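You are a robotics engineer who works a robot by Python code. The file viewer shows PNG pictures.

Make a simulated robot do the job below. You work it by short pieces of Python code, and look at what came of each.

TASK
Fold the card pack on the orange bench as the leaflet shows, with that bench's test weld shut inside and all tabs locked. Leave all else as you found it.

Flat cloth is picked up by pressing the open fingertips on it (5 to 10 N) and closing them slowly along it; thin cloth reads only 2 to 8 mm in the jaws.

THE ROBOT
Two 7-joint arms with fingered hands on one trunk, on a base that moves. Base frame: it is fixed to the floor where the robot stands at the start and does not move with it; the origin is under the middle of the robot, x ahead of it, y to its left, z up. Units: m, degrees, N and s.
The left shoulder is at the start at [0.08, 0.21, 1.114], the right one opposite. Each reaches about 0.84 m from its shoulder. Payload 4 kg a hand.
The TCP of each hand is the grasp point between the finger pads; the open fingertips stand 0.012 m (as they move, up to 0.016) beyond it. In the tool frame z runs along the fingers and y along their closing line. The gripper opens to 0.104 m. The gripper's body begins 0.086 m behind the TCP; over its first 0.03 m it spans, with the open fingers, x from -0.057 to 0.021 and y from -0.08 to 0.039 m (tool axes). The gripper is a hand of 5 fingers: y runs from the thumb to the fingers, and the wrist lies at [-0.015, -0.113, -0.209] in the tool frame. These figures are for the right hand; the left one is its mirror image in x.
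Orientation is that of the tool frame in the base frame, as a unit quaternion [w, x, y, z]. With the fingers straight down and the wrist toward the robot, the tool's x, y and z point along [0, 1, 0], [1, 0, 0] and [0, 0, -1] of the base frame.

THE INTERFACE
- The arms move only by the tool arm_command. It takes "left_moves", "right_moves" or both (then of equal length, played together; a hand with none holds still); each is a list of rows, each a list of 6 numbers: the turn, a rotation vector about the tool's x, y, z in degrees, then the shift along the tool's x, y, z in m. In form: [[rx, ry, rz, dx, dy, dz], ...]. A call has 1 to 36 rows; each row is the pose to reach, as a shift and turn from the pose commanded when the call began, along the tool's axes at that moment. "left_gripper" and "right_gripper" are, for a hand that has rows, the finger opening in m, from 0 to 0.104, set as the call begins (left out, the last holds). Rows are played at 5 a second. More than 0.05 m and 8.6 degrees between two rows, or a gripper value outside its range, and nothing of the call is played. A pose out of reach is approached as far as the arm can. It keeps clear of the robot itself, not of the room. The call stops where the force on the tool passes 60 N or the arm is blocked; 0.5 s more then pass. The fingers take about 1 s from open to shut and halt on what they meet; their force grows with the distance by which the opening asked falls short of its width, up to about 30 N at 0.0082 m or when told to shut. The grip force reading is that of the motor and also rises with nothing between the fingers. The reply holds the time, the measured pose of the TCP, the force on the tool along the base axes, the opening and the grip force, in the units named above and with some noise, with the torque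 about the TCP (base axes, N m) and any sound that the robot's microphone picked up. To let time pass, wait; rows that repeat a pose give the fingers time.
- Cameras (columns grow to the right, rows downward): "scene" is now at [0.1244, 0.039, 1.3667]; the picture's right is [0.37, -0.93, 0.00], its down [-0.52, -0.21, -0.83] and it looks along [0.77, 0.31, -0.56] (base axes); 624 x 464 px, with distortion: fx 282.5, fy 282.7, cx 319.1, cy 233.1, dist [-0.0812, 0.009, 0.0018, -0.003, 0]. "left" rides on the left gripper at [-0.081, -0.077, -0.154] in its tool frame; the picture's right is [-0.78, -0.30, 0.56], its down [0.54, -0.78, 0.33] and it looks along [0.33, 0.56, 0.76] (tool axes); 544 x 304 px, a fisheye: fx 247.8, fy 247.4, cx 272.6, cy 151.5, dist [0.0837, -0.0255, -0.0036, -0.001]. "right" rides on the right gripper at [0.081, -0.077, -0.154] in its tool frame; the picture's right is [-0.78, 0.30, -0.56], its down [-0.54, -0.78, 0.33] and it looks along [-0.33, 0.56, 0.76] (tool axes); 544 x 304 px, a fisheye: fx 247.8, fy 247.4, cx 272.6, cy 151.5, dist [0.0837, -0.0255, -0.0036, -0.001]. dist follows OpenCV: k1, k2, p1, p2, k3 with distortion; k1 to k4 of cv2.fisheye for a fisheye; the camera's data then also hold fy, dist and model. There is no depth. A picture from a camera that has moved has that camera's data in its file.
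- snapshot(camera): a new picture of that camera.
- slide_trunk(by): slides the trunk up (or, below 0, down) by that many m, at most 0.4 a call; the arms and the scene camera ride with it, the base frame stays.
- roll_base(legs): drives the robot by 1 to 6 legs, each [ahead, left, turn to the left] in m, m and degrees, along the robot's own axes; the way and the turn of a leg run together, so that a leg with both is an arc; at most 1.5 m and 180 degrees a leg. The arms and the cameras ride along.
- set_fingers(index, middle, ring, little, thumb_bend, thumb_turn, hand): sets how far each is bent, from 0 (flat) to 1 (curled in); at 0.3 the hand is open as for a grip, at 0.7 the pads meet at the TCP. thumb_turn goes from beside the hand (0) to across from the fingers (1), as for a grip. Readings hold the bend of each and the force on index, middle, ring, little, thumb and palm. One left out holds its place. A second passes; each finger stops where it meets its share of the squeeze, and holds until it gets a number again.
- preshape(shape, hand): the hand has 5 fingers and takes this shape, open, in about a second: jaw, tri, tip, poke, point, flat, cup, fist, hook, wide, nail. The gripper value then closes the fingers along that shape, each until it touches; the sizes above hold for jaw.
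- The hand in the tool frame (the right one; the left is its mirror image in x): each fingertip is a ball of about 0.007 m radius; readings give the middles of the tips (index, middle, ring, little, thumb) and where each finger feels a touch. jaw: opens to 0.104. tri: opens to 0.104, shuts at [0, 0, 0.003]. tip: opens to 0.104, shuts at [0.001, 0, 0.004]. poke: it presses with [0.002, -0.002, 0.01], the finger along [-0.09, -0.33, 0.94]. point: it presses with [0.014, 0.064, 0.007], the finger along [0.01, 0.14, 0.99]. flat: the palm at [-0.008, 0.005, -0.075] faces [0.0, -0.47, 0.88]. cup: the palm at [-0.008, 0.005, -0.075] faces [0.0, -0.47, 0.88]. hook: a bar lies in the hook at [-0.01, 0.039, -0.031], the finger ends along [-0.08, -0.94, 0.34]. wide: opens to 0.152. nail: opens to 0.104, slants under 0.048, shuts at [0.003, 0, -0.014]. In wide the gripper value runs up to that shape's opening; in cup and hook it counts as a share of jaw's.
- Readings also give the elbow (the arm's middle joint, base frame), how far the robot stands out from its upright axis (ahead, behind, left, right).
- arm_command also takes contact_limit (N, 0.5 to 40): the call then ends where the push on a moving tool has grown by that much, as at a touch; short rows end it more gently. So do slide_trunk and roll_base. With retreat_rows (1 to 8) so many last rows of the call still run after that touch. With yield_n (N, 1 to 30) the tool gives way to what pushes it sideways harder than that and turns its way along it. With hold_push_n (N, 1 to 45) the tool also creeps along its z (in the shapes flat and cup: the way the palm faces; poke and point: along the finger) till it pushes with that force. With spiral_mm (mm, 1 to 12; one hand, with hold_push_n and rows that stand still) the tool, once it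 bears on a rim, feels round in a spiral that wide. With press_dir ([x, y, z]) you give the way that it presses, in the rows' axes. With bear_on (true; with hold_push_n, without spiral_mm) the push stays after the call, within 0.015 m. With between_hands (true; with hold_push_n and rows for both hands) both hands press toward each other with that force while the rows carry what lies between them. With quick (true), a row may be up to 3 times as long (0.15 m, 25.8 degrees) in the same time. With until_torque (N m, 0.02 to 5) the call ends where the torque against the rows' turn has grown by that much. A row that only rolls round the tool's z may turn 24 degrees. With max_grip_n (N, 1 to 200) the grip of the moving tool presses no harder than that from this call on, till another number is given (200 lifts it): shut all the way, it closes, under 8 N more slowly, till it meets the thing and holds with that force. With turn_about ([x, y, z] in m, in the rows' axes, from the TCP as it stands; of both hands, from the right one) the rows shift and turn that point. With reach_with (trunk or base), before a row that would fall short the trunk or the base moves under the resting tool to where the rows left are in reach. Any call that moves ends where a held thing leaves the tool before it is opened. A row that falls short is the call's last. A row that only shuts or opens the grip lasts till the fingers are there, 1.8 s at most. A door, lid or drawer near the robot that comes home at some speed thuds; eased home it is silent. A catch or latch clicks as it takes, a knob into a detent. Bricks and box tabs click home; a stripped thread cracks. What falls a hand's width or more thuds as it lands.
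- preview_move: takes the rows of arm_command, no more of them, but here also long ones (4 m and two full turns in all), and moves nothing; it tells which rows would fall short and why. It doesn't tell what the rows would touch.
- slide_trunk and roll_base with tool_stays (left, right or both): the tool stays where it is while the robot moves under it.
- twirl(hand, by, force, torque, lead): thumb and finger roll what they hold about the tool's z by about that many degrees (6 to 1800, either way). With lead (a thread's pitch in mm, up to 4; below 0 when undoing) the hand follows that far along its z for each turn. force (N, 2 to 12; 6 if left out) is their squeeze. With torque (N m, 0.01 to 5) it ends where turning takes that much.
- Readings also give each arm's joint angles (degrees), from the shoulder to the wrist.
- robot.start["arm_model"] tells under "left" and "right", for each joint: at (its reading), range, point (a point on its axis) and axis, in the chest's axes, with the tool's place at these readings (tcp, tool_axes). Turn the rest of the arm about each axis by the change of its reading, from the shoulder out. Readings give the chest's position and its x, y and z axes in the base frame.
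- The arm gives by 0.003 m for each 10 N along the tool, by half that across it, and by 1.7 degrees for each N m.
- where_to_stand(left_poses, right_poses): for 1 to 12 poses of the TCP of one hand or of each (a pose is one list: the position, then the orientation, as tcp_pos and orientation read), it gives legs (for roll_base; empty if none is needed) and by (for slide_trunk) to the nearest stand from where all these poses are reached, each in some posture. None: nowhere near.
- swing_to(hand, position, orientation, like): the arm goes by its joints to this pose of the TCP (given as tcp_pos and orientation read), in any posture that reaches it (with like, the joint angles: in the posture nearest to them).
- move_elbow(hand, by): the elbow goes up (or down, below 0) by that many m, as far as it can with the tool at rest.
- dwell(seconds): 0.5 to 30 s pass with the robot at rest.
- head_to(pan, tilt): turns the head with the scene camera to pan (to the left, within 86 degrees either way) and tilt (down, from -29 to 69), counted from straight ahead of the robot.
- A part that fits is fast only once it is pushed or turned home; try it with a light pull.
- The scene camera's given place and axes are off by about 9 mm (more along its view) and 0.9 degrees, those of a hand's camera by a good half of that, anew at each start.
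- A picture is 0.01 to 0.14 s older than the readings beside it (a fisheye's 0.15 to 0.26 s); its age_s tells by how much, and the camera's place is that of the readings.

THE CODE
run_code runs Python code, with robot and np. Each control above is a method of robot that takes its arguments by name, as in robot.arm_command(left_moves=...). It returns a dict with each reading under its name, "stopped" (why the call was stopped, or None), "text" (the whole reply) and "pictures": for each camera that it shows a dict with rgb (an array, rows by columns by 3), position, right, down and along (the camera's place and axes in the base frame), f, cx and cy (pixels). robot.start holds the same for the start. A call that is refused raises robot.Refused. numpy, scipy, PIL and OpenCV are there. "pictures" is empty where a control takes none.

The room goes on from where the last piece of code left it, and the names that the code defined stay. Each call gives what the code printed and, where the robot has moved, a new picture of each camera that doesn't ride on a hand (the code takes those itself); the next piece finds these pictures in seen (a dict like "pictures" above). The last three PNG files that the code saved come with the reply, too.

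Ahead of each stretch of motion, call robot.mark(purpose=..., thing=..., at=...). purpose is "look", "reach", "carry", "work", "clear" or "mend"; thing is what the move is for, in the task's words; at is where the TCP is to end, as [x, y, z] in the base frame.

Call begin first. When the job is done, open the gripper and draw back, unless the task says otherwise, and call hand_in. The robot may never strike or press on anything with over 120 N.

Request:
begin()

```text
The code runs in /workdir/runs/start0.
time: 0.0
left_tcp_pos: [0.333, 0.3463, 1.0076]
left_orientation: [0.0, 0.707, 0.707, -0.001]
left_ft_force: [0.0, -0.3, 0.5]
left_torque: [-0.03, 0.01, 0.0]
left_grip_width: 0.1037
left_grasp_force: 0.0
left_shape: jaw
left_bend: [0.3, 0.3, 0.3, 0.3, 0.3, 0.97]
left_finger forces: [0.0, 0.0, 0.1, 0.1, 0.0, 0.0]
left_fingertips: [[-0.0056, 0.0584, 0.0033], [0.0112, 0.0588, 0.0041], [0.0278, 0.0598, -0.0012], [0.0441, 0.0576, -0.0188], [0.0002, -0.0582, 0.0019]]
left_joint angles: [-92.6, -66.5, 140.4, 127.7, 79.8, -110.3, 21.3]
left_elbow: [0.082, 0.4816, 0.9794]
right_tcp_pos: [0.462, -0.0593, 1.0055]
right_orientation: [0.0, 0.707, 0.707, -0.001]
right_ft_force: [0.4, -0.7, -0.2]
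right_torque: [-0.03, -0.03, 0.0]
right_grip_width: 0.1034
right_grasp_force: 0.1
right_shape: jaw
right_bend: [0.3, 0.3, 0.3, 0.3, 0.3, 0.97]
right_finger forces: [0.0, 0.0, 0.1, 0.0, 0.0, 0.0]
right_fingertips: [[0.006, 0.0582, 0.0031], [-0.0107, 0.0592, 0.0046], [-0.0278, 0.0589, -0.0003], [-0.0432, 0.0565, -0.0183], [0.0005, -0.0585, 0.0025]]
right_joint angles: [-52.2, 59.9, 29.9, 109.2, -47.3, -115.3, -12.0]
right_elbow: [0.2258, -0.0076, 0.9485]
trunk travel left (down, up): [-0.489, 0.351]
robot x, y, heading: [0.0008, 0.0003, -0.1]
stands out: [0.538, 0.27, 0.55, 0.299]
chest position: [0.0027, 0.0018, 1.114]
chest axes: [[1.0, 0.0, -0.0018], [0.0, 1.0, -0.0016], [0.0018, 0.0016, 1.0]]
head pan, tilt: [21.9, 34.2]
at 0 s; pictures: scene
```

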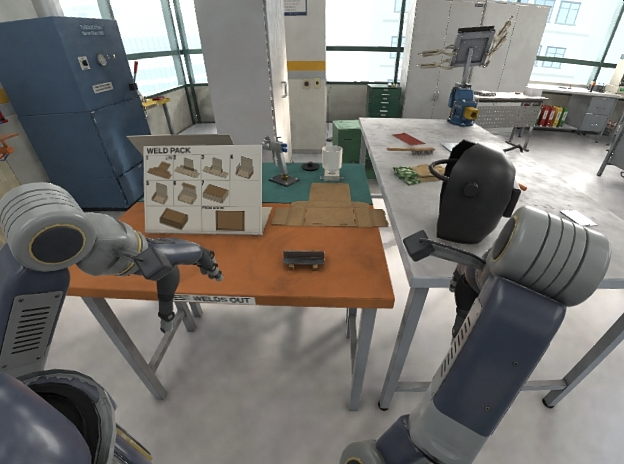

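```python
from PIL import Image
import cv2, json
print(robot.start.keys())
p=robot.start['pictures']['scene']
print({k:v for k,v in p.items() if k!='rgb'})
def save(a,name,scale=1,box=None):
    im=Image.fromarray(np.asarray(a).astype(np.uint8))
    if box: im=im.crop(box)
    if scale!=1: im=im.resize((int(im.width*scale),int(im.height*scale)),Image.LANCZOS)
    im.save(name)
save(p['rgb'],'a.png',6,(130,125,290,245))
save(p['rgb'],'b.png',6,(255,165,405,285))
print(robot.start['arm_model'])
print([m for m in dir(robot) if not m.startswith('_')])
```

```text
dict_keys(['stopped', 'text', 'time', 'left_tcp_pos', 'left_orientation', 'left_ft_force', 'left_torque', 'left_grip_width', 'left_grasp_force', 'left_shape', 'left_bend', 'left_finger forces', 'left_fingertips', 'left_joint angles', 'left_elbow', 'right_tcp_pos', 'right_orientation', 'right_ft_force', 'right_torque', 'right_grip_width', 'right_grasp_force', 'right_shape', 'right_bend', 'right_finger forces', 'right_fingertips', 'right_joint angles', 'right_elbow', 'trunk travel left (down, up)', 'robot x, y, heading', 'stands out', 'chest position', 'chest axes', 'head pan, tilt', 'pictures', 'arm_model'])
{'position': array([0.1244, 0.039 , 1.3667]), 'right': array([ 3.725e-01, -9.280e-01,  8.000e-04]), 'down': array([-0.5238, -0.211 , -0.8253]), 'along': array([ 0.7661,  0.3071, -0.5647]), 'f': 282.5, 'cx': 319.1, 'cy': 233.1, 'fy': 282.7, 'dist': array([-0.0812,  0.009 ,  0.0018, -0.003 ,  0.    ]), 'model': 'radial', 'age_s': 0.092}
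{'left': {'at': [-92.61, -66.53, 140.43, 127.73, 79.79, -110.27, 21.29], 'range': [[-107.0, 107.0], [-66.0, 124.0], [-147.0, 147.0], [2.0, 147.0], [-164.0, 164.0], [-115.0, 115.0], [-172.0, 172.0]], 'point': [[0.0778, 0.2081, 0.0706], [0.078, 0.2082, 0.0006], [0.0818, 0.2908, -0.0351], [0.0777, 0.4778, -0.1327], [0.1159, 0.427, -0.0579], [0.2153, 0.3572, 0.106], [0.2576, 0.3573, 0.0502]], 'axis': [[-0.0018, -0.0016, 1.0], [-0.999, 0.0455, -0.0017], [-0.0425, -0.9169, 0.3968], [0.7596, -0.2876, -0.5834], [-0.4874, 0.3422, -0.8033], [-0.2893, -0.9313, -0.2212], [-0.604, -0.0017, 0.797]], 'slides': [False, False, False, False, False, False, False], 'tcp': [0.3294, 0.3427, -0.103], 'tool_axes': [[0.0, 1.0, 0.0022], [1.0, 0.0, 0.0027], [0.0027, 0.0022, -1.0]]}, 'right': {'at': [-52.23, 59.94, 29.87, 109.21, -47.31, -115.3, -12.02], 'range': [[-107.0, 107.0], [-66.0, 124.0], [-147.0, 147.0], [2.0, 147.0], [-164.0, 164.0], [-115.0, 115.0], [-172.0, 172.0]], 'point': [[0.0778, -0.2119, 0.0699], [0.078, -0.2118, -0.0001], [0.1258, -0.1501, -0.045], [0.2241, -0.007, -0.1648], [0.2527, -0.0385, -0.0764], [0.3438, -0.0773, 0.1019], [0.3861, -0.0771, 0.0461]], 'axis': [[0.0018, 0.0016, -1.0], [0.7905, -0.6125, 0.0005], [0.531, 0.685, -0.4988], [0.5335, -0.7276, -0.4312], [0.4469, -0.1903, 0.8741], [-0.166, -0.9778, -0.128], [0.6038, 0.0018, -0.7971]], 'slides': [False, False, False, False, False, False, False], 'tcp': [0.4578, -0.0618, -0.107], 'tool_axes': [[0.0, 1.0, 0.0023], [1.0, 0.0, 0.0025], [0.0025, 0.0023, -1.0]]}}
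['Refused', 'start']
at 0 s; pictures: a.png, b.png
```

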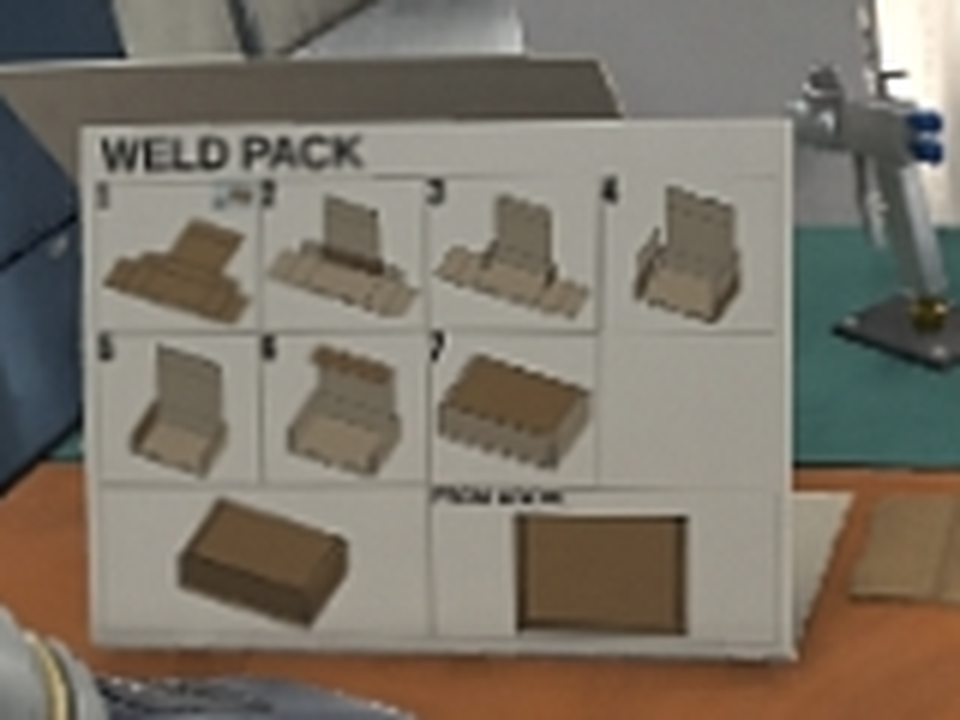

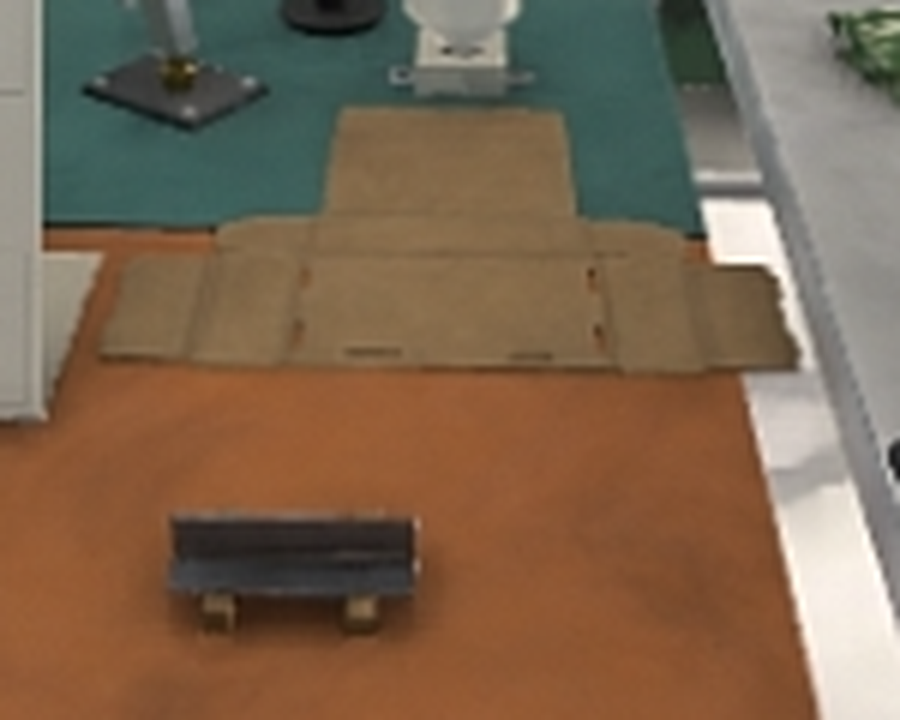

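```python
r=robot.snapshot(camera='left'); L=r['pictures']['left']
print({k:v for k,v in L.items() if k!='rgb'})
r=robot.snapshot(camera='right'); R=r['pictures']['right']
save(L['rgb'],'a.png',2); save(R['rgb'],'b.png',2)
print(r['text'])
ims=[robot.snapshot(camera='scene')['pictures']['scene'] for i in range(8)]
avg=np.mean([i['rgb'].astype(float) for i in ims],0)
save(avg,'c.png',2)
```

```text
{'position': array([0.2557, 0.2637, 1.164 ]), 'right': array([-0.297 , -0.7767, -0.5554]), 'down': array([-0.7772,  0.5346, -0.332 ]), 'along': array([ 0.5548,  0.3331, -0.7624]), 'f': 247.8, 'cx': 272.6, 'cy': 151.5, 'fy': 247.4, 'dist': array([ 0.0837, -0.0255, -0.0036, -0.001 ]), 'model': 'fisheye', 'age_s': 0.214}
taken
at 0 s; pictures: a.png, b.png, c.png
```

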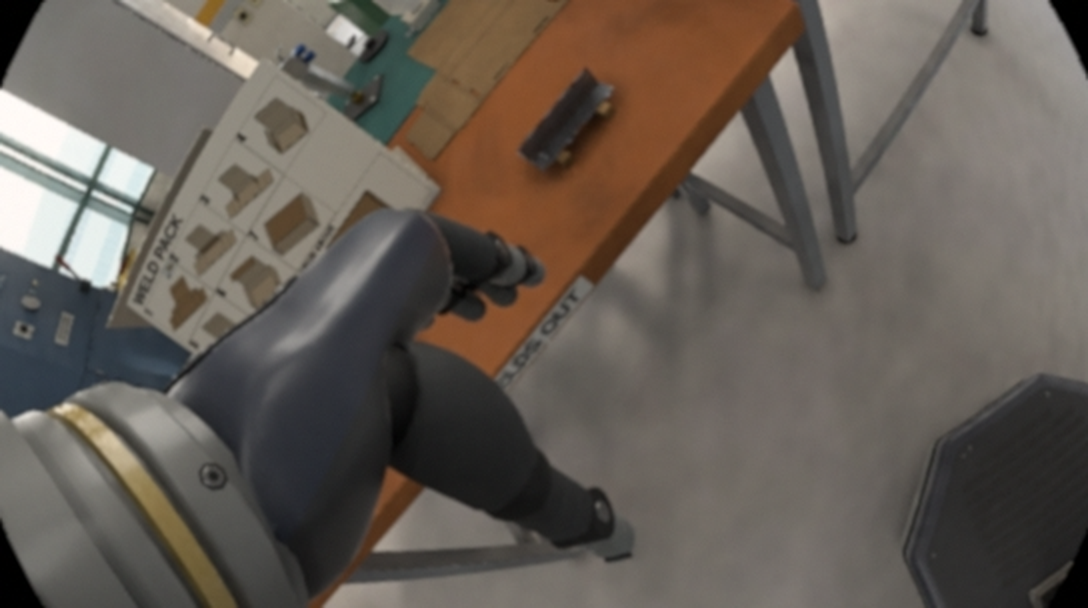

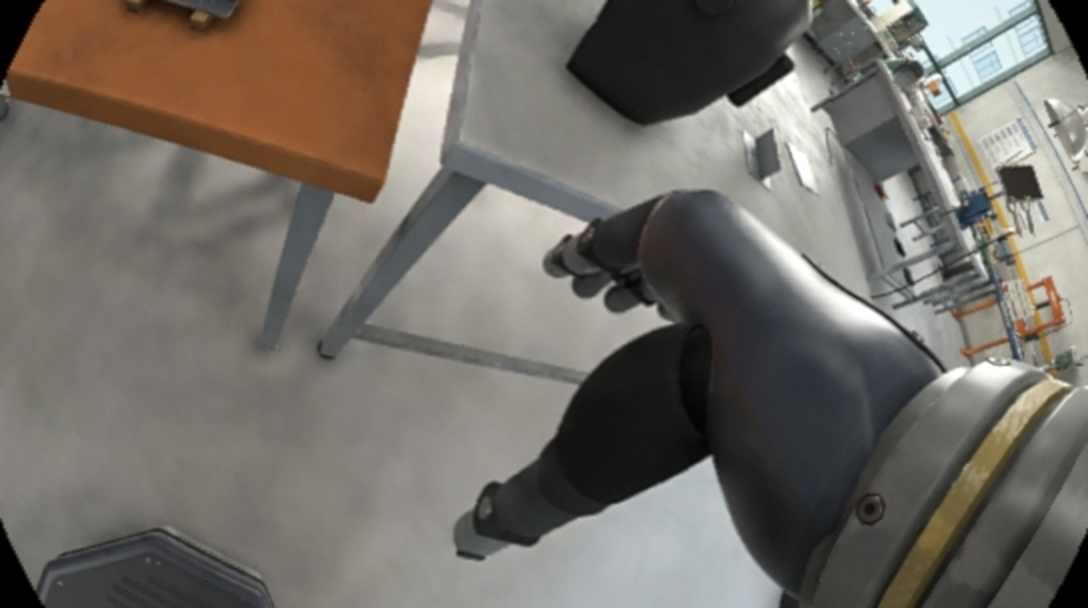

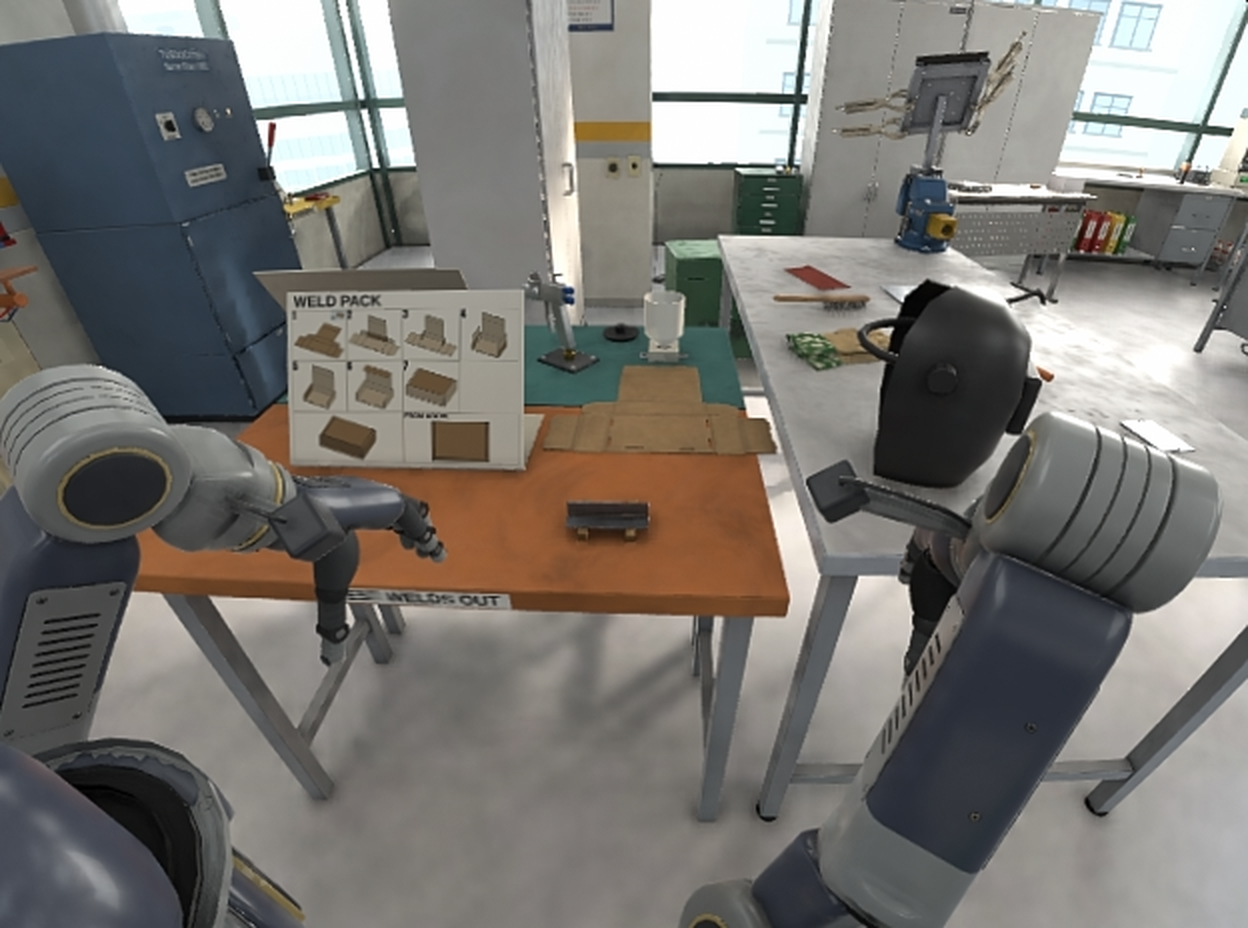

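```python
from scipy.spatial.transform import Rotation as Rot
np.set_printoptions(precision=4,suppress=True,linewidth=150)
def Kof(c): return np.array([[c['f'],0,c['cx']],[0,c['fy'],c['cy']],[0,0,1.]])
def Rof(c):
    M=np.array([c['right'],c['down'],c['along']],float).T
    U,_,Vt=np.linalg.svd(M); return U@Vt
def rays(c,uv):
    uv=np.asarray(uv,float).reshape(-1,1,2)
    if c['model']=='fisheye': n=cv2.fisheye.undistortPoints(uv,Kof(c),np.array(c['dist'],float))
    else: n=cv2.undistortPointsIter(uv,Kof(c),np.array(c['dist'],float),None,None,(3,100,1e-9))
    n=n.reshape(-1,2); d=np.c_[n,np.ones(len(n))]@Rof(c).T
    return d/np.linalg.norm(d,axis=1)[:,None]
def proj(c,P):
    P=np.asarray(P,float).reshape(-1,3); Q=(P-c['position'])@Rof(c)
    if c['model']=='fisheye':
        r=np.hypot(Q[:,0],Q[:,1]); th=np.arctan2(r,Q[:,2]); k=c['dist']
        td=th*(1+k[0]*th**2+k[1]*th**4+k[2]*th**6+k[3]*th**8)
        s=td/np.maximum(r,1e-12)
        return np.c_[c['f']*Q[:,0]*s+c['cx'],c['fy']*Q[:,1]*s+c['cy']]
    uv,_=cv2.projectPoints(Q,np.zeros(3),np.zeros(3),Kof(c),np.array(c['dist'],float))
    return uv.reshape(-1,2)
def onz(c,uv,z):
    d=rays(c,uv); t=(z-c['position'][2])/d[:,2]; return c['position']+d*t[:,None]
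def tri(obs):
    A=np.zeros((3,3));b=np.zeros(3)
    for c,uv in obs:
        d=rays(c,uv)[0]; M=np.eye(3)-np.outer(d,d); A+=M; b+=M@c['position']
    P=np.linalg.solve(A,b)
    return P,[np.round(proj(c,P)[0]-np.array(uv),1) for c,uv in obs]
S=dict(ims[0]); S['rgb']=avg
h=lambda x,y:((x+.5)/2-.5,(y+.5)/2-.5)
print('corner top',tri([(S,h(788,600)),(L,h(803,8)),(R,h(384,181))]))
print('corner bottom',tri([(S,h(786,615)),(L,h(803,32)),(R,h(372,202))]))
print('label corner',tri([(S,h(510,597)),(L,h(584,277))]))
print('leaflet corner',tri([(S,h(527,469)),(L,h(441,190))]))
print('blank corner',tri([(S,h(544,448)),(L,h(433,160))]))
print('block',tri([(S,h(631,536)),(L,h(605,108)),(R,h(200,20))]))
print('leg',tri([(S,h(709,820)),(L,h(815,288)),(R,h(265,348))]))
```

```text
corner top (array([0.6431, 0.046 , 0.8178]), [array([-1.4,  4.3]), array([-4.2, -4.8]), array([0.8, 1.4])])
corner bottom (array([0.6506, 0.0464, 0.7789]), [array([-2.3,  4.7]), array([-2.6, -4.2]), array([ 2.1, -0.6])])
label corner (array([0.5069, 0.3673, 0.8344]), [array([-1.4,  3.5]), array([-2.9, -4.4])])
leaflet corner (array([0.8185, 0.53  , 0.7815]), [array([0.8, 3.3]), array([-3.9, -1.6])])
blank corner (array([0.8706, 0.5223, 0.7964]), [array([1. , 3.4]), array([-4.1, -1.5])])
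block (array([0.6714, 0.2717, 0.8288]), [array([-0.7,  3.9]), array([-2.3, -2.5]), array([ 1.1, -2. ])])
leg (array([0.6755, 0.1094, 0.0666]), [array([-3.3,  2.3]), array([ 1. , -2.2]), array([ 1.2, -1.2])])
at 0 s; pictures: none, as the robot has not moved
```

```python
z0=0.81
pts={'benchFR':h(788,600),'benchFL':h(140,576),'benchBR':h(745,408),'benchBL':h(275,404),
'wingL_f':h(544,449),'wingR_f':h(776,453),'wingL_b':h(552,415),'wingR_b':h(769,419),'lidL':h(623,366),'lidR':h(698,367),
'baseFL':h(606,451),'baseFR':h(713,453),'baseBL':h(612,415),'baseBR':h(709,416),'weldL':h(566,526),'weldR':h(648,527),'leafR':h(527,469),'leafL':h(290,465),'leafbase':h(543,415)}
for k,v in pts.items(): print(k,onz(S,v,z0)[0])
def rectify(c,o,ex,ey,W,H,res,name=None,grid=None):
    # picture: right = ex, down = ey, origin top-left o
    jj,ii=np.meshgrid(np.arange(W),np.arange(H))
    P=np.array(o)+jj[...,None]*res*np.array(ex)+ii[...,None]*res*np.array(ey)
    uv=proj(c,P.reshape(-1,3)).reshape(H,W,2).astype(np.float32)
    Q=(P-c['position'])@Rof(c)
    im=cv2.remap(np.asarray(c['rgb']).astype(np.float32),uv[...,0],uv[...,1],cv2.INTER_CUBIC)
    if c['model']!='fisheye': im[Q[...,2]<0.3*np.linalg.norm(Q,axis=-1)]=0
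    im=np.clip(im,0,255).astype(np.uint8)
    if name: Image.fromarray(im).save(name)
    return im
a=np.radians(22); U=np.array([np.cos(a),np.sin(a),0]); V=np.array([-np.sin(a),np.cos(a),0])
rectify(S,U*1.5+V*0.8+[0,0,z0],-V,-U,1200,1000,0.001,'a.png')
save(avg,'b.png',7,(140,140,270,240))
```

```text
benchFR [0.6665 0.0452 0.81  ]
benchFL [0.3597 0.8988 0.81  ]
benchBR [1.1617 0.2176 0.81  ]
benchBL [0.8107 1.1604 0.81  ]
wingL_f [0.8682 0.5239 0.81  ]
wingR_f [1.0143 0.126  0.81  ]
wingL_b [0.9858 0.5728 0.81  ]
wingR_b [1.1348 0.1622 0.81  ]
lidL [1.2577 0.5334 0.81  ]
lidR [1.3198 0.367  0.81  ]
baseFL [0.9043 0.4157 0.81  ]
baseFR [0.9709 0.2331 0.81  ]
baseBL [1.0307 0.4603 0.81  ]
baseBR [1.1005 0.2776 0.81  ]
weldL [0.6911 0.3846 0.81  ]
weldR [0.7353 0.2686 0.81  ]
leafR [0.8007 0.5191 0.81  ]
leafL [0.6515 0.9261 0.81  ]
leafbase [0.979  0.5897 0.81  ]
at 0 s; pictures: a.png, b.png
```

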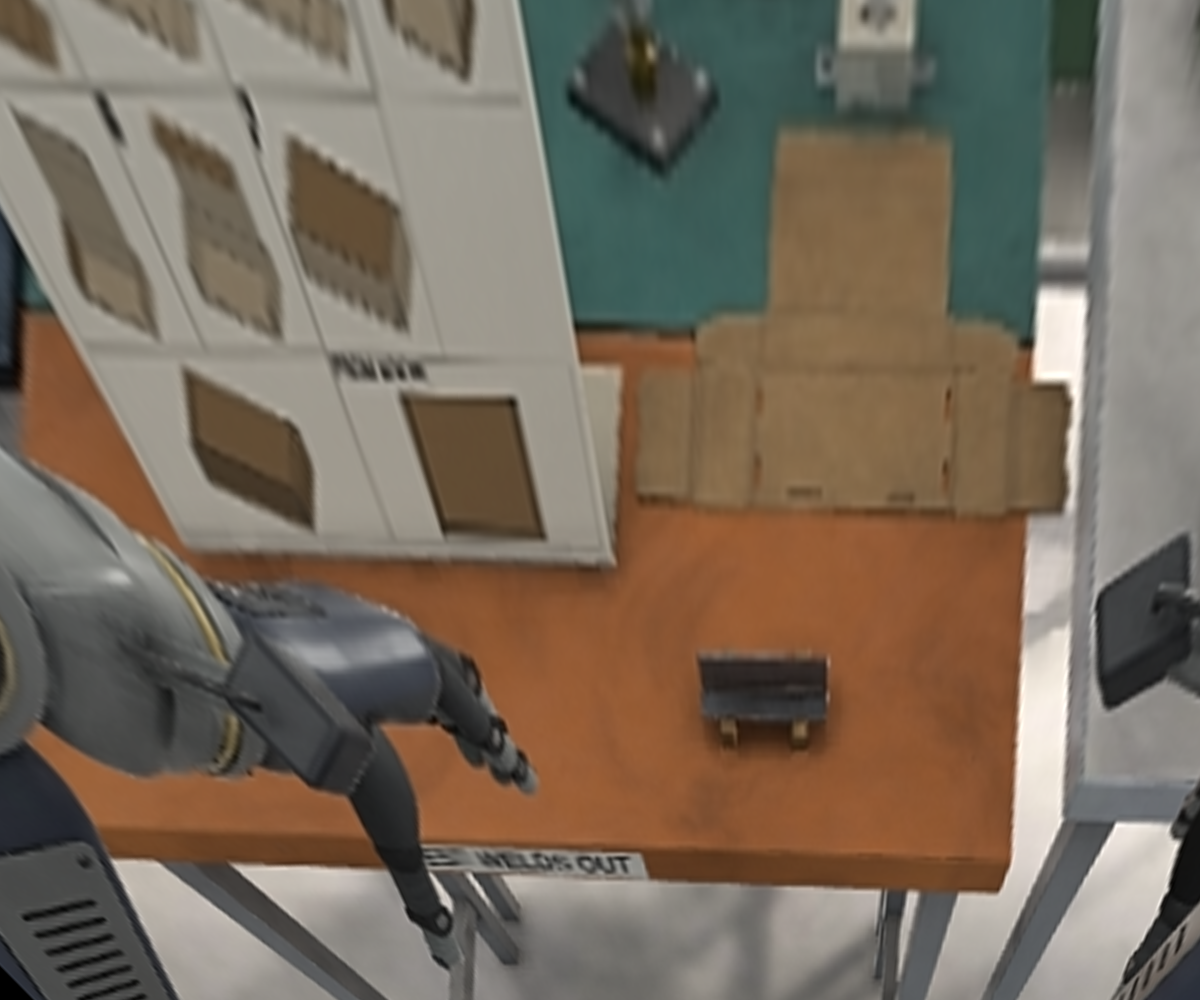

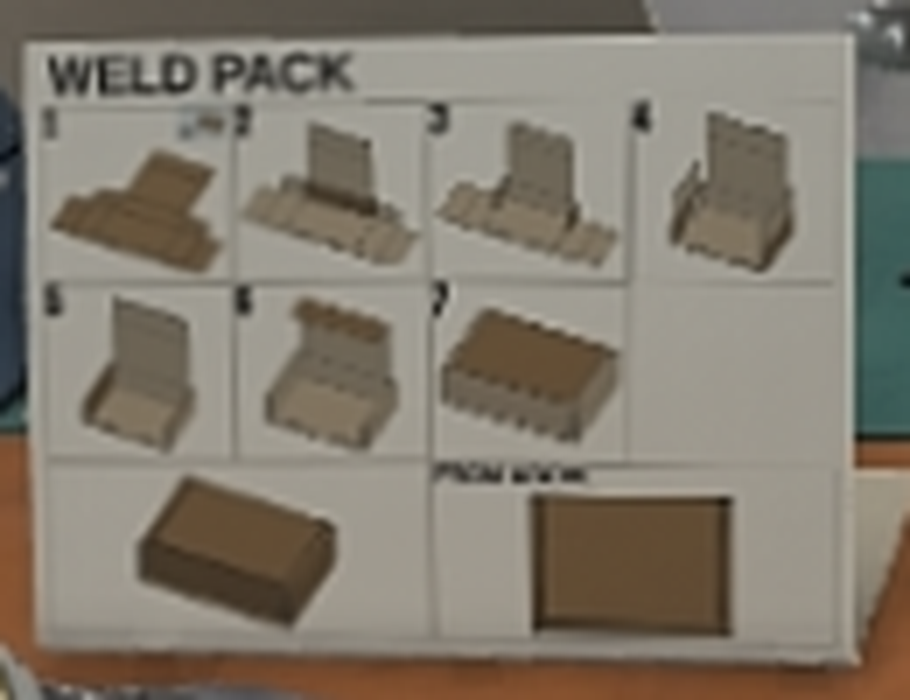

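```python
for z in (0.1,0.2,0.3):
    print(z,onz(L,[h(1042,375),h(940,435),h(905,545)],z),onz(R,[h(160,528),h(50,562),h(268,572)],z))
uv=lambda P:np.round([np.dot(P,U),np.dot(P,V),P[2]],3)
for nm,c,px in [('legFR',S,h(709,821)),('legFR',L,h(815,290)),('legFR',R,h(265,350)),('greyleg',S,h(767,820)),('greyleg',L,h(847,243)),('greyleg',R,h(326,358)),('legFL',S,h(322,798))]:
    print(nm,uv(onz(c,px,0)[0]))
P,e=tri([(S,h(820,557)),(R,h(450,143))]);print('grey corner',uv(P),e)
P,e=tri([(S,h(874,474)),(R,h(567,65))]);print('helmet corner',uv(P),e)
P,e=tri([(S,h(523,290)),(L,h(272,58))]);print('leaflet top right',uv(P),e)
P,e=tri([(S,h(288,292)),(L,h(122,312))]);print('leaflet top left',uv(P),e)
P,e=tri([(S,h(570,373)),(L,h(358,122))]);print('green thing',uv(P),e)
P,e=tri([(S,h(623,366)),(L,h(440,5))]);print('lid?',uv(P),e)
save(L['rgb'],'a.png',6,(130,0,330,120))
```

```text
0.1 [[ 0.2388 -0.1699  0.1   ]
 [ 0.2602  0.0713  0.1   ]
 [ 0.1124  0.2277  0.1   ]] [[ 0.2459  0.1133  0.1   ]
 [ 0.0676  0.2764  0.1   ]
 [ 0.2683 -0.106   0.1   ]]
0.2 [[ 0.2403 -0.1292  0.2   ]
 [ 0.2598  0.0894  0.2   ]
 [ 0.1258  0.2311  0.2   ]] [[ 0.2591  0.1046  0.2   ]
 [ 0.0977  0.2524  0.2   ]
 [ 0.2794 -0.0939  0.2   ]]
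0.3 [[ 0.2419 -0.0884  0.3   ]
 [ 0.2594  0.1075  0.3   ]
 [ 0.1393  0.2344  0.3   ]] [[ 0.2723  0.0959  0.3   ]
 [ 0.1277  0.2283  0.3   ]
 [ 0.2905 -0.0819  0.3   ]]
legFR [ 0.702 -0.174  0.   ]
legFR [ 0.682 -0.154  0.   ]
legFR [ 0.674 -0.149  0.   ]
greyleg [ 0.701 -0.308  0.   ]
greyleg [ 0.684 -0.296  0.   ]
greyleg [ 0.681 -0.292  0.   ]
legFL [0.742 0.735 0.   ]
grey corner [ 0.515 -0.183  1.   ] [array([0.5, 0.4]), array([-0.7, -1.1])]
helmet corner [ 1.318 -0.626  0.532] [array([-0.7, -0.2]), array([0.5, 0.5])]
leaflet top right [1.128 0.182 1.051] [array([3.3, 3.8]), array([-5.9,  0.5])]
leaflet top left [1.242 0.705 1.036] [array([-2.1,  0.2]), array([ 0.8, -1.9])]
green thing [1.654 0.192 0.663] [array([-0.7, -0.8]), array([ 1.2, -0.1])]
lid? [0.944 0.005 0.972] [array([2.4, 8.1]), array([-10.2,  -4.1])]
at 0 s; pictures: a.png
```

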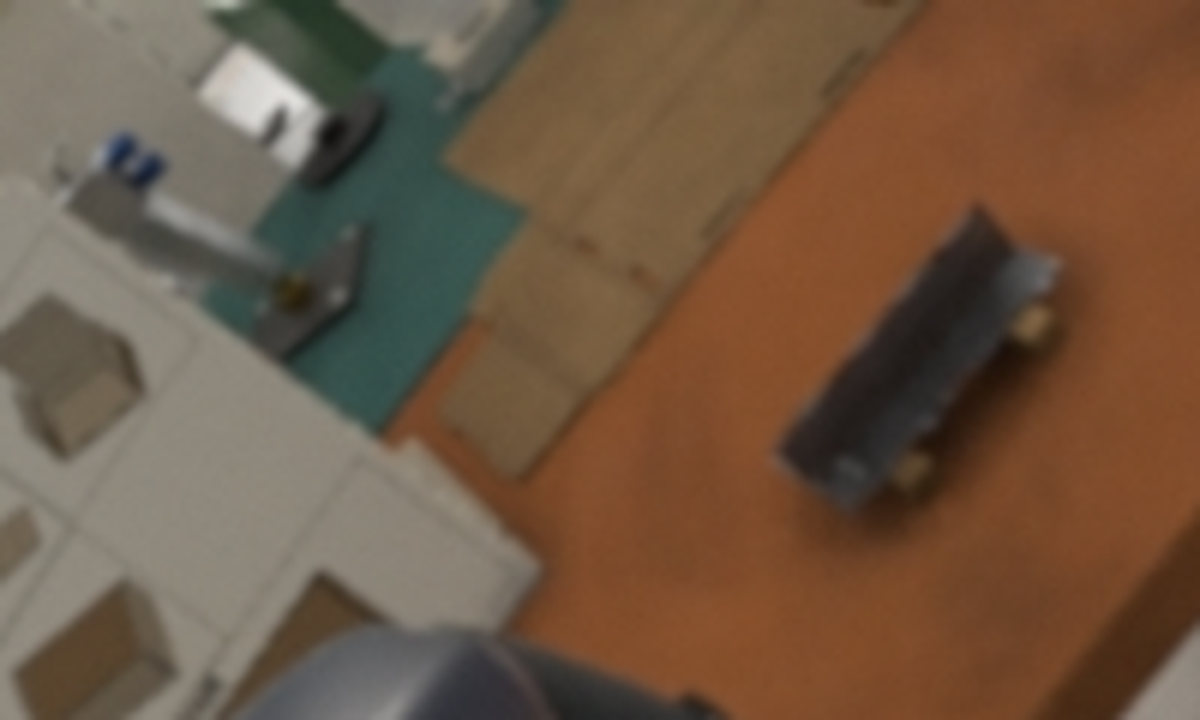

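```python
robot.mark(purpose='reach',thing='card pack',at=[0.79,0.24,1.005])
r=robot.roll_base(legs=[[0.354,0.078,20.0]])
print(r['text'])
```

```text
time: 2.6
left_tcp_pos: [0.5248, 0.5752, 1.0104]
left_orientation: [0.0, 0.573, 0.82, -0.001]
left_ft_force: [-0.2, 0.4, -0.1]
left_torque: [0.0, 0.01, -0.04]
left_grip_width: 0.1037
left_grasp_force: 0.1
left_shape: jaw
left_bend: [0.3, 0.3, 0.3, 0.3, 0.3, 0.97]
left_finger forces: [0.1, 0.1, 0.0, 0.1, 0.0, 0.0]
left_fingertips: [[-0.0056, 0.0584, 0.0033], [0.0112, 0.0588, 0.0041], [0.0278, 0.0598, -0.0012], [0.0441, 0.0576, -0.0188], [0.0002, -0.0582, 0.0019]]
left_joint angles: [-92.5, -66.5, 140.5, 127.9, 80.0, -110.4, 21.4]
left_elbow: [0.2426, 0.6151, 0.9817]
right_tcp_pos: [0.7849, 0.2397, 1.0073]
right_orientation: [0.0, 0.573, 0.819, -0.001]
right_ft_force: [-0.3, 0.1, 0.1]
right_torque: [-0.02, -0.03, 0.0]
right_grip_width: 0.1034
right_grasp_force: 0.0
right_shape: jaw
right_bend: [0.3, 0.3, 0.3, 0.3, 0.3, 0.97]
right_finger forces: [0.1, 0.0, 0.0, 0.0, 0.1, 0.0]
right_fingertips: [[0.006, 0.0582, 0.0031], [-0.0107, 0.0592, 0.0046], [-0.0278, 0.0589, -0.0003], [-0.0432, 0.0565, -0.0183], [0.0005, -0.0585, 0.0025]]
right_joint angles: [-52.2, 60.0, 29.7, 109.4, -47.5, -115.5, -12.2]
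right_elbow: [0.5453, 0.2069, 0.9467]
trunk travel left (down, up): [-0.489, 0.351]
robot x, y, heading: [0.3334, 0.1367, 20.0]
stands out: [0.535, 0.27, 0.549, 0.299]
chest position: [0.3327, 0.1388, 1.1145]
chest axes: [[0.9394, 0.3427, -0.0003], [-0.3427, 0.9394, -0.0011], [-0.0001, 0.0012, 1.0]]
head pan, tilt: [21.9, 34.2]
at 3 s; pictures: scene
```

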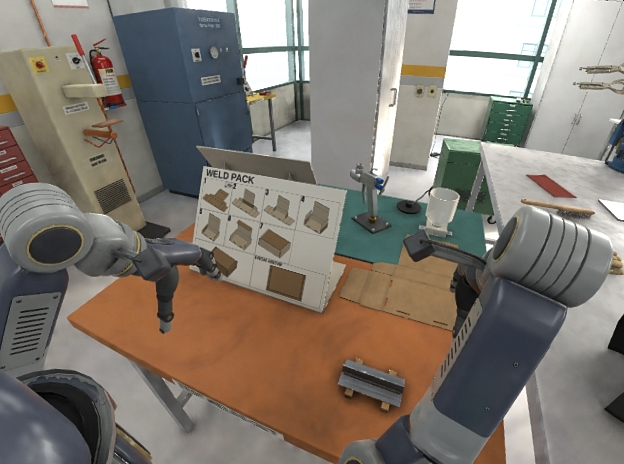

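```python
S0,L0,R0=S,L,R
def snap(cam,n=6):
    ims=[robot.snapshot(camera=cam)['pictures'][cam] for i in range(n)]
    c=dict(ims[-1]); c['rgb']=np.mean([i['rgb'].astype(float) for i in ims],0)
    c['position']=np.mean([i['position'] for i in ims],0)
    return c
S1,L1,R1=snap('scene',10),snap('left',10),snap('right',10)
save(S1['rgb'],'a.png',7,(185,155,355,320))
save(L1['rgb'],'b.png',2.5); save(R1['rgb'],'c.png',2.5)
```

```text
at 3 s; pictures: a.png, b.png, c.png
```

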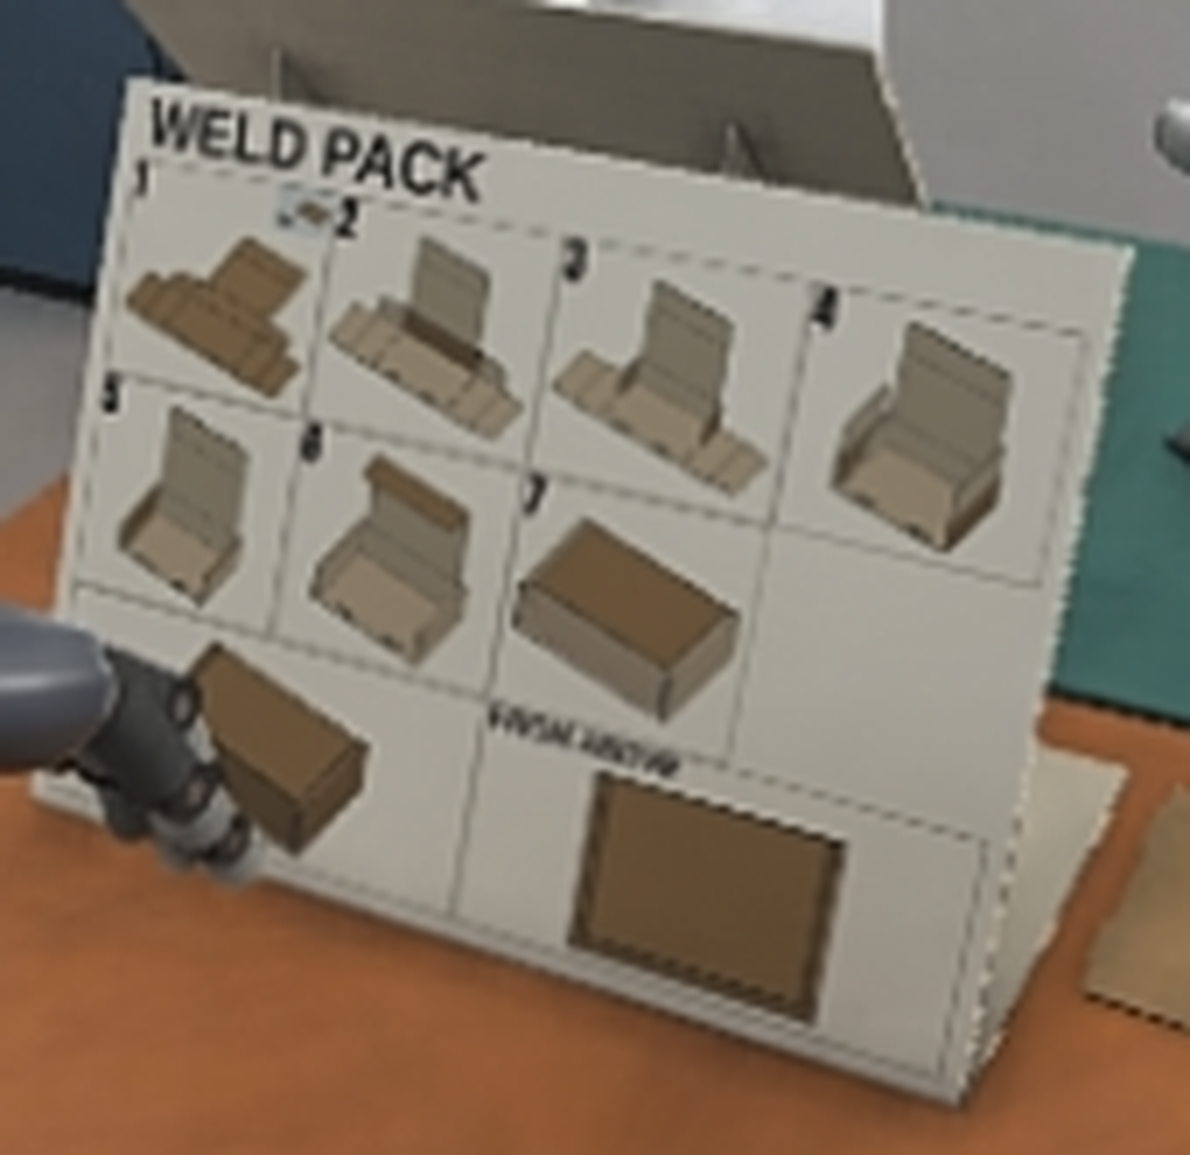

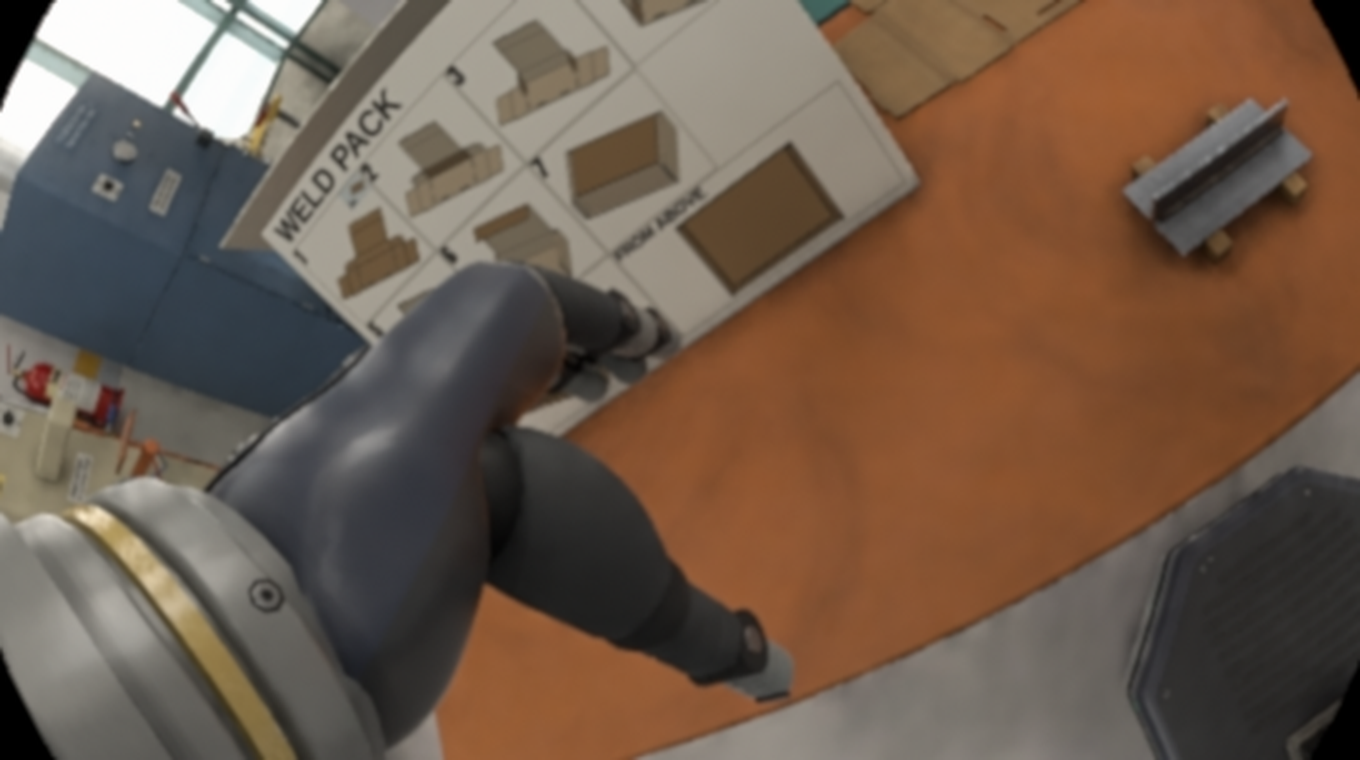

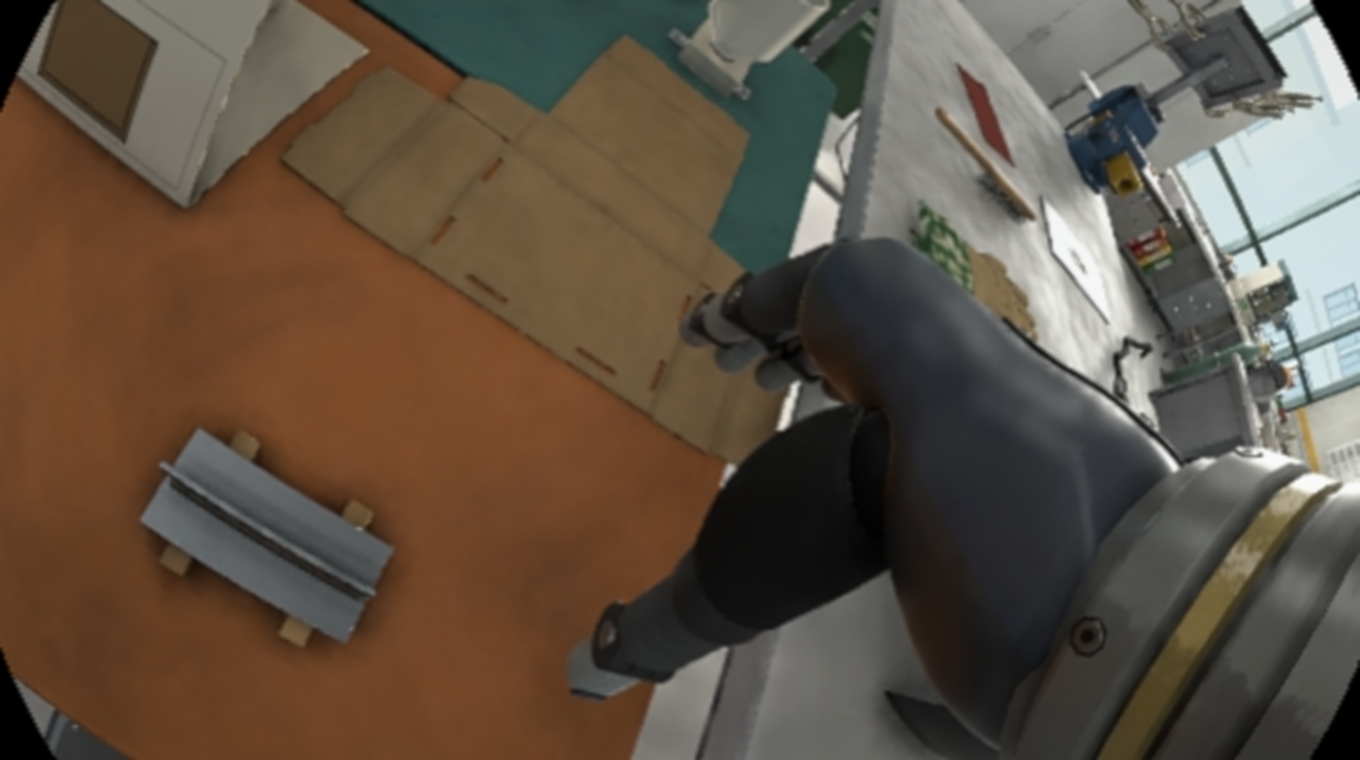

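```python
from PIL import ImageDraw
def zoom(c,box,scale,name,pts=None,step=10,gain=1.0,lines=None):
    a=np.clip(np.asarray(c['rgb'],float)*gain,0,255)
    im=Image.fromarray(a.astype(np.uint8)).crop(box); im=im.resize((int(im.width*scale),int(im.height*scale)),Image.BICUBIC)
    d=ImageDraw.Draw(im)
    f=lambda x,y:((x-box[0]+.5)*scale-.5,(y-box[1]+.5)*scale-.5)
    if step:
        for x in range((box[0]//step+1)*step,box[2],step):
            X=f(x,0)[0]; d.line([X,0,X,8],fill=(255,255,0)); d.text((X+2,8),str(x),fill=(255,255,0))
        for y in range((box[1]//step+1)*step,box[3],step):
            Y=f(0,y)[1]; d.line([0,Y,8,Y],fill=(255,255,0)); d.text((10,Y-5),str(y),fill=(255,255,0))
    if pts is not None:
        for q in pts:
            X,Y=f(*q); d.ellipse([X-3,Y-3,X+3,Y+3],outline=(255,0,0))
    if lines is not None:
        for ln in lines:
            d.line([f(*q) for q in ln],fill=(0,255,255),width=1)
    im.save(name)
zoom(L1,(100,0,290,125),7,'a.png',gain=1.3)
zoom(R1,(105,5,325,195),6,'b.png',gain=1.5)
zoom(S1,(320,225,480,420),6,'c.png',gain=1.2)
```

```text
at 3 s; pictures: a.png, b.png, c.png
```

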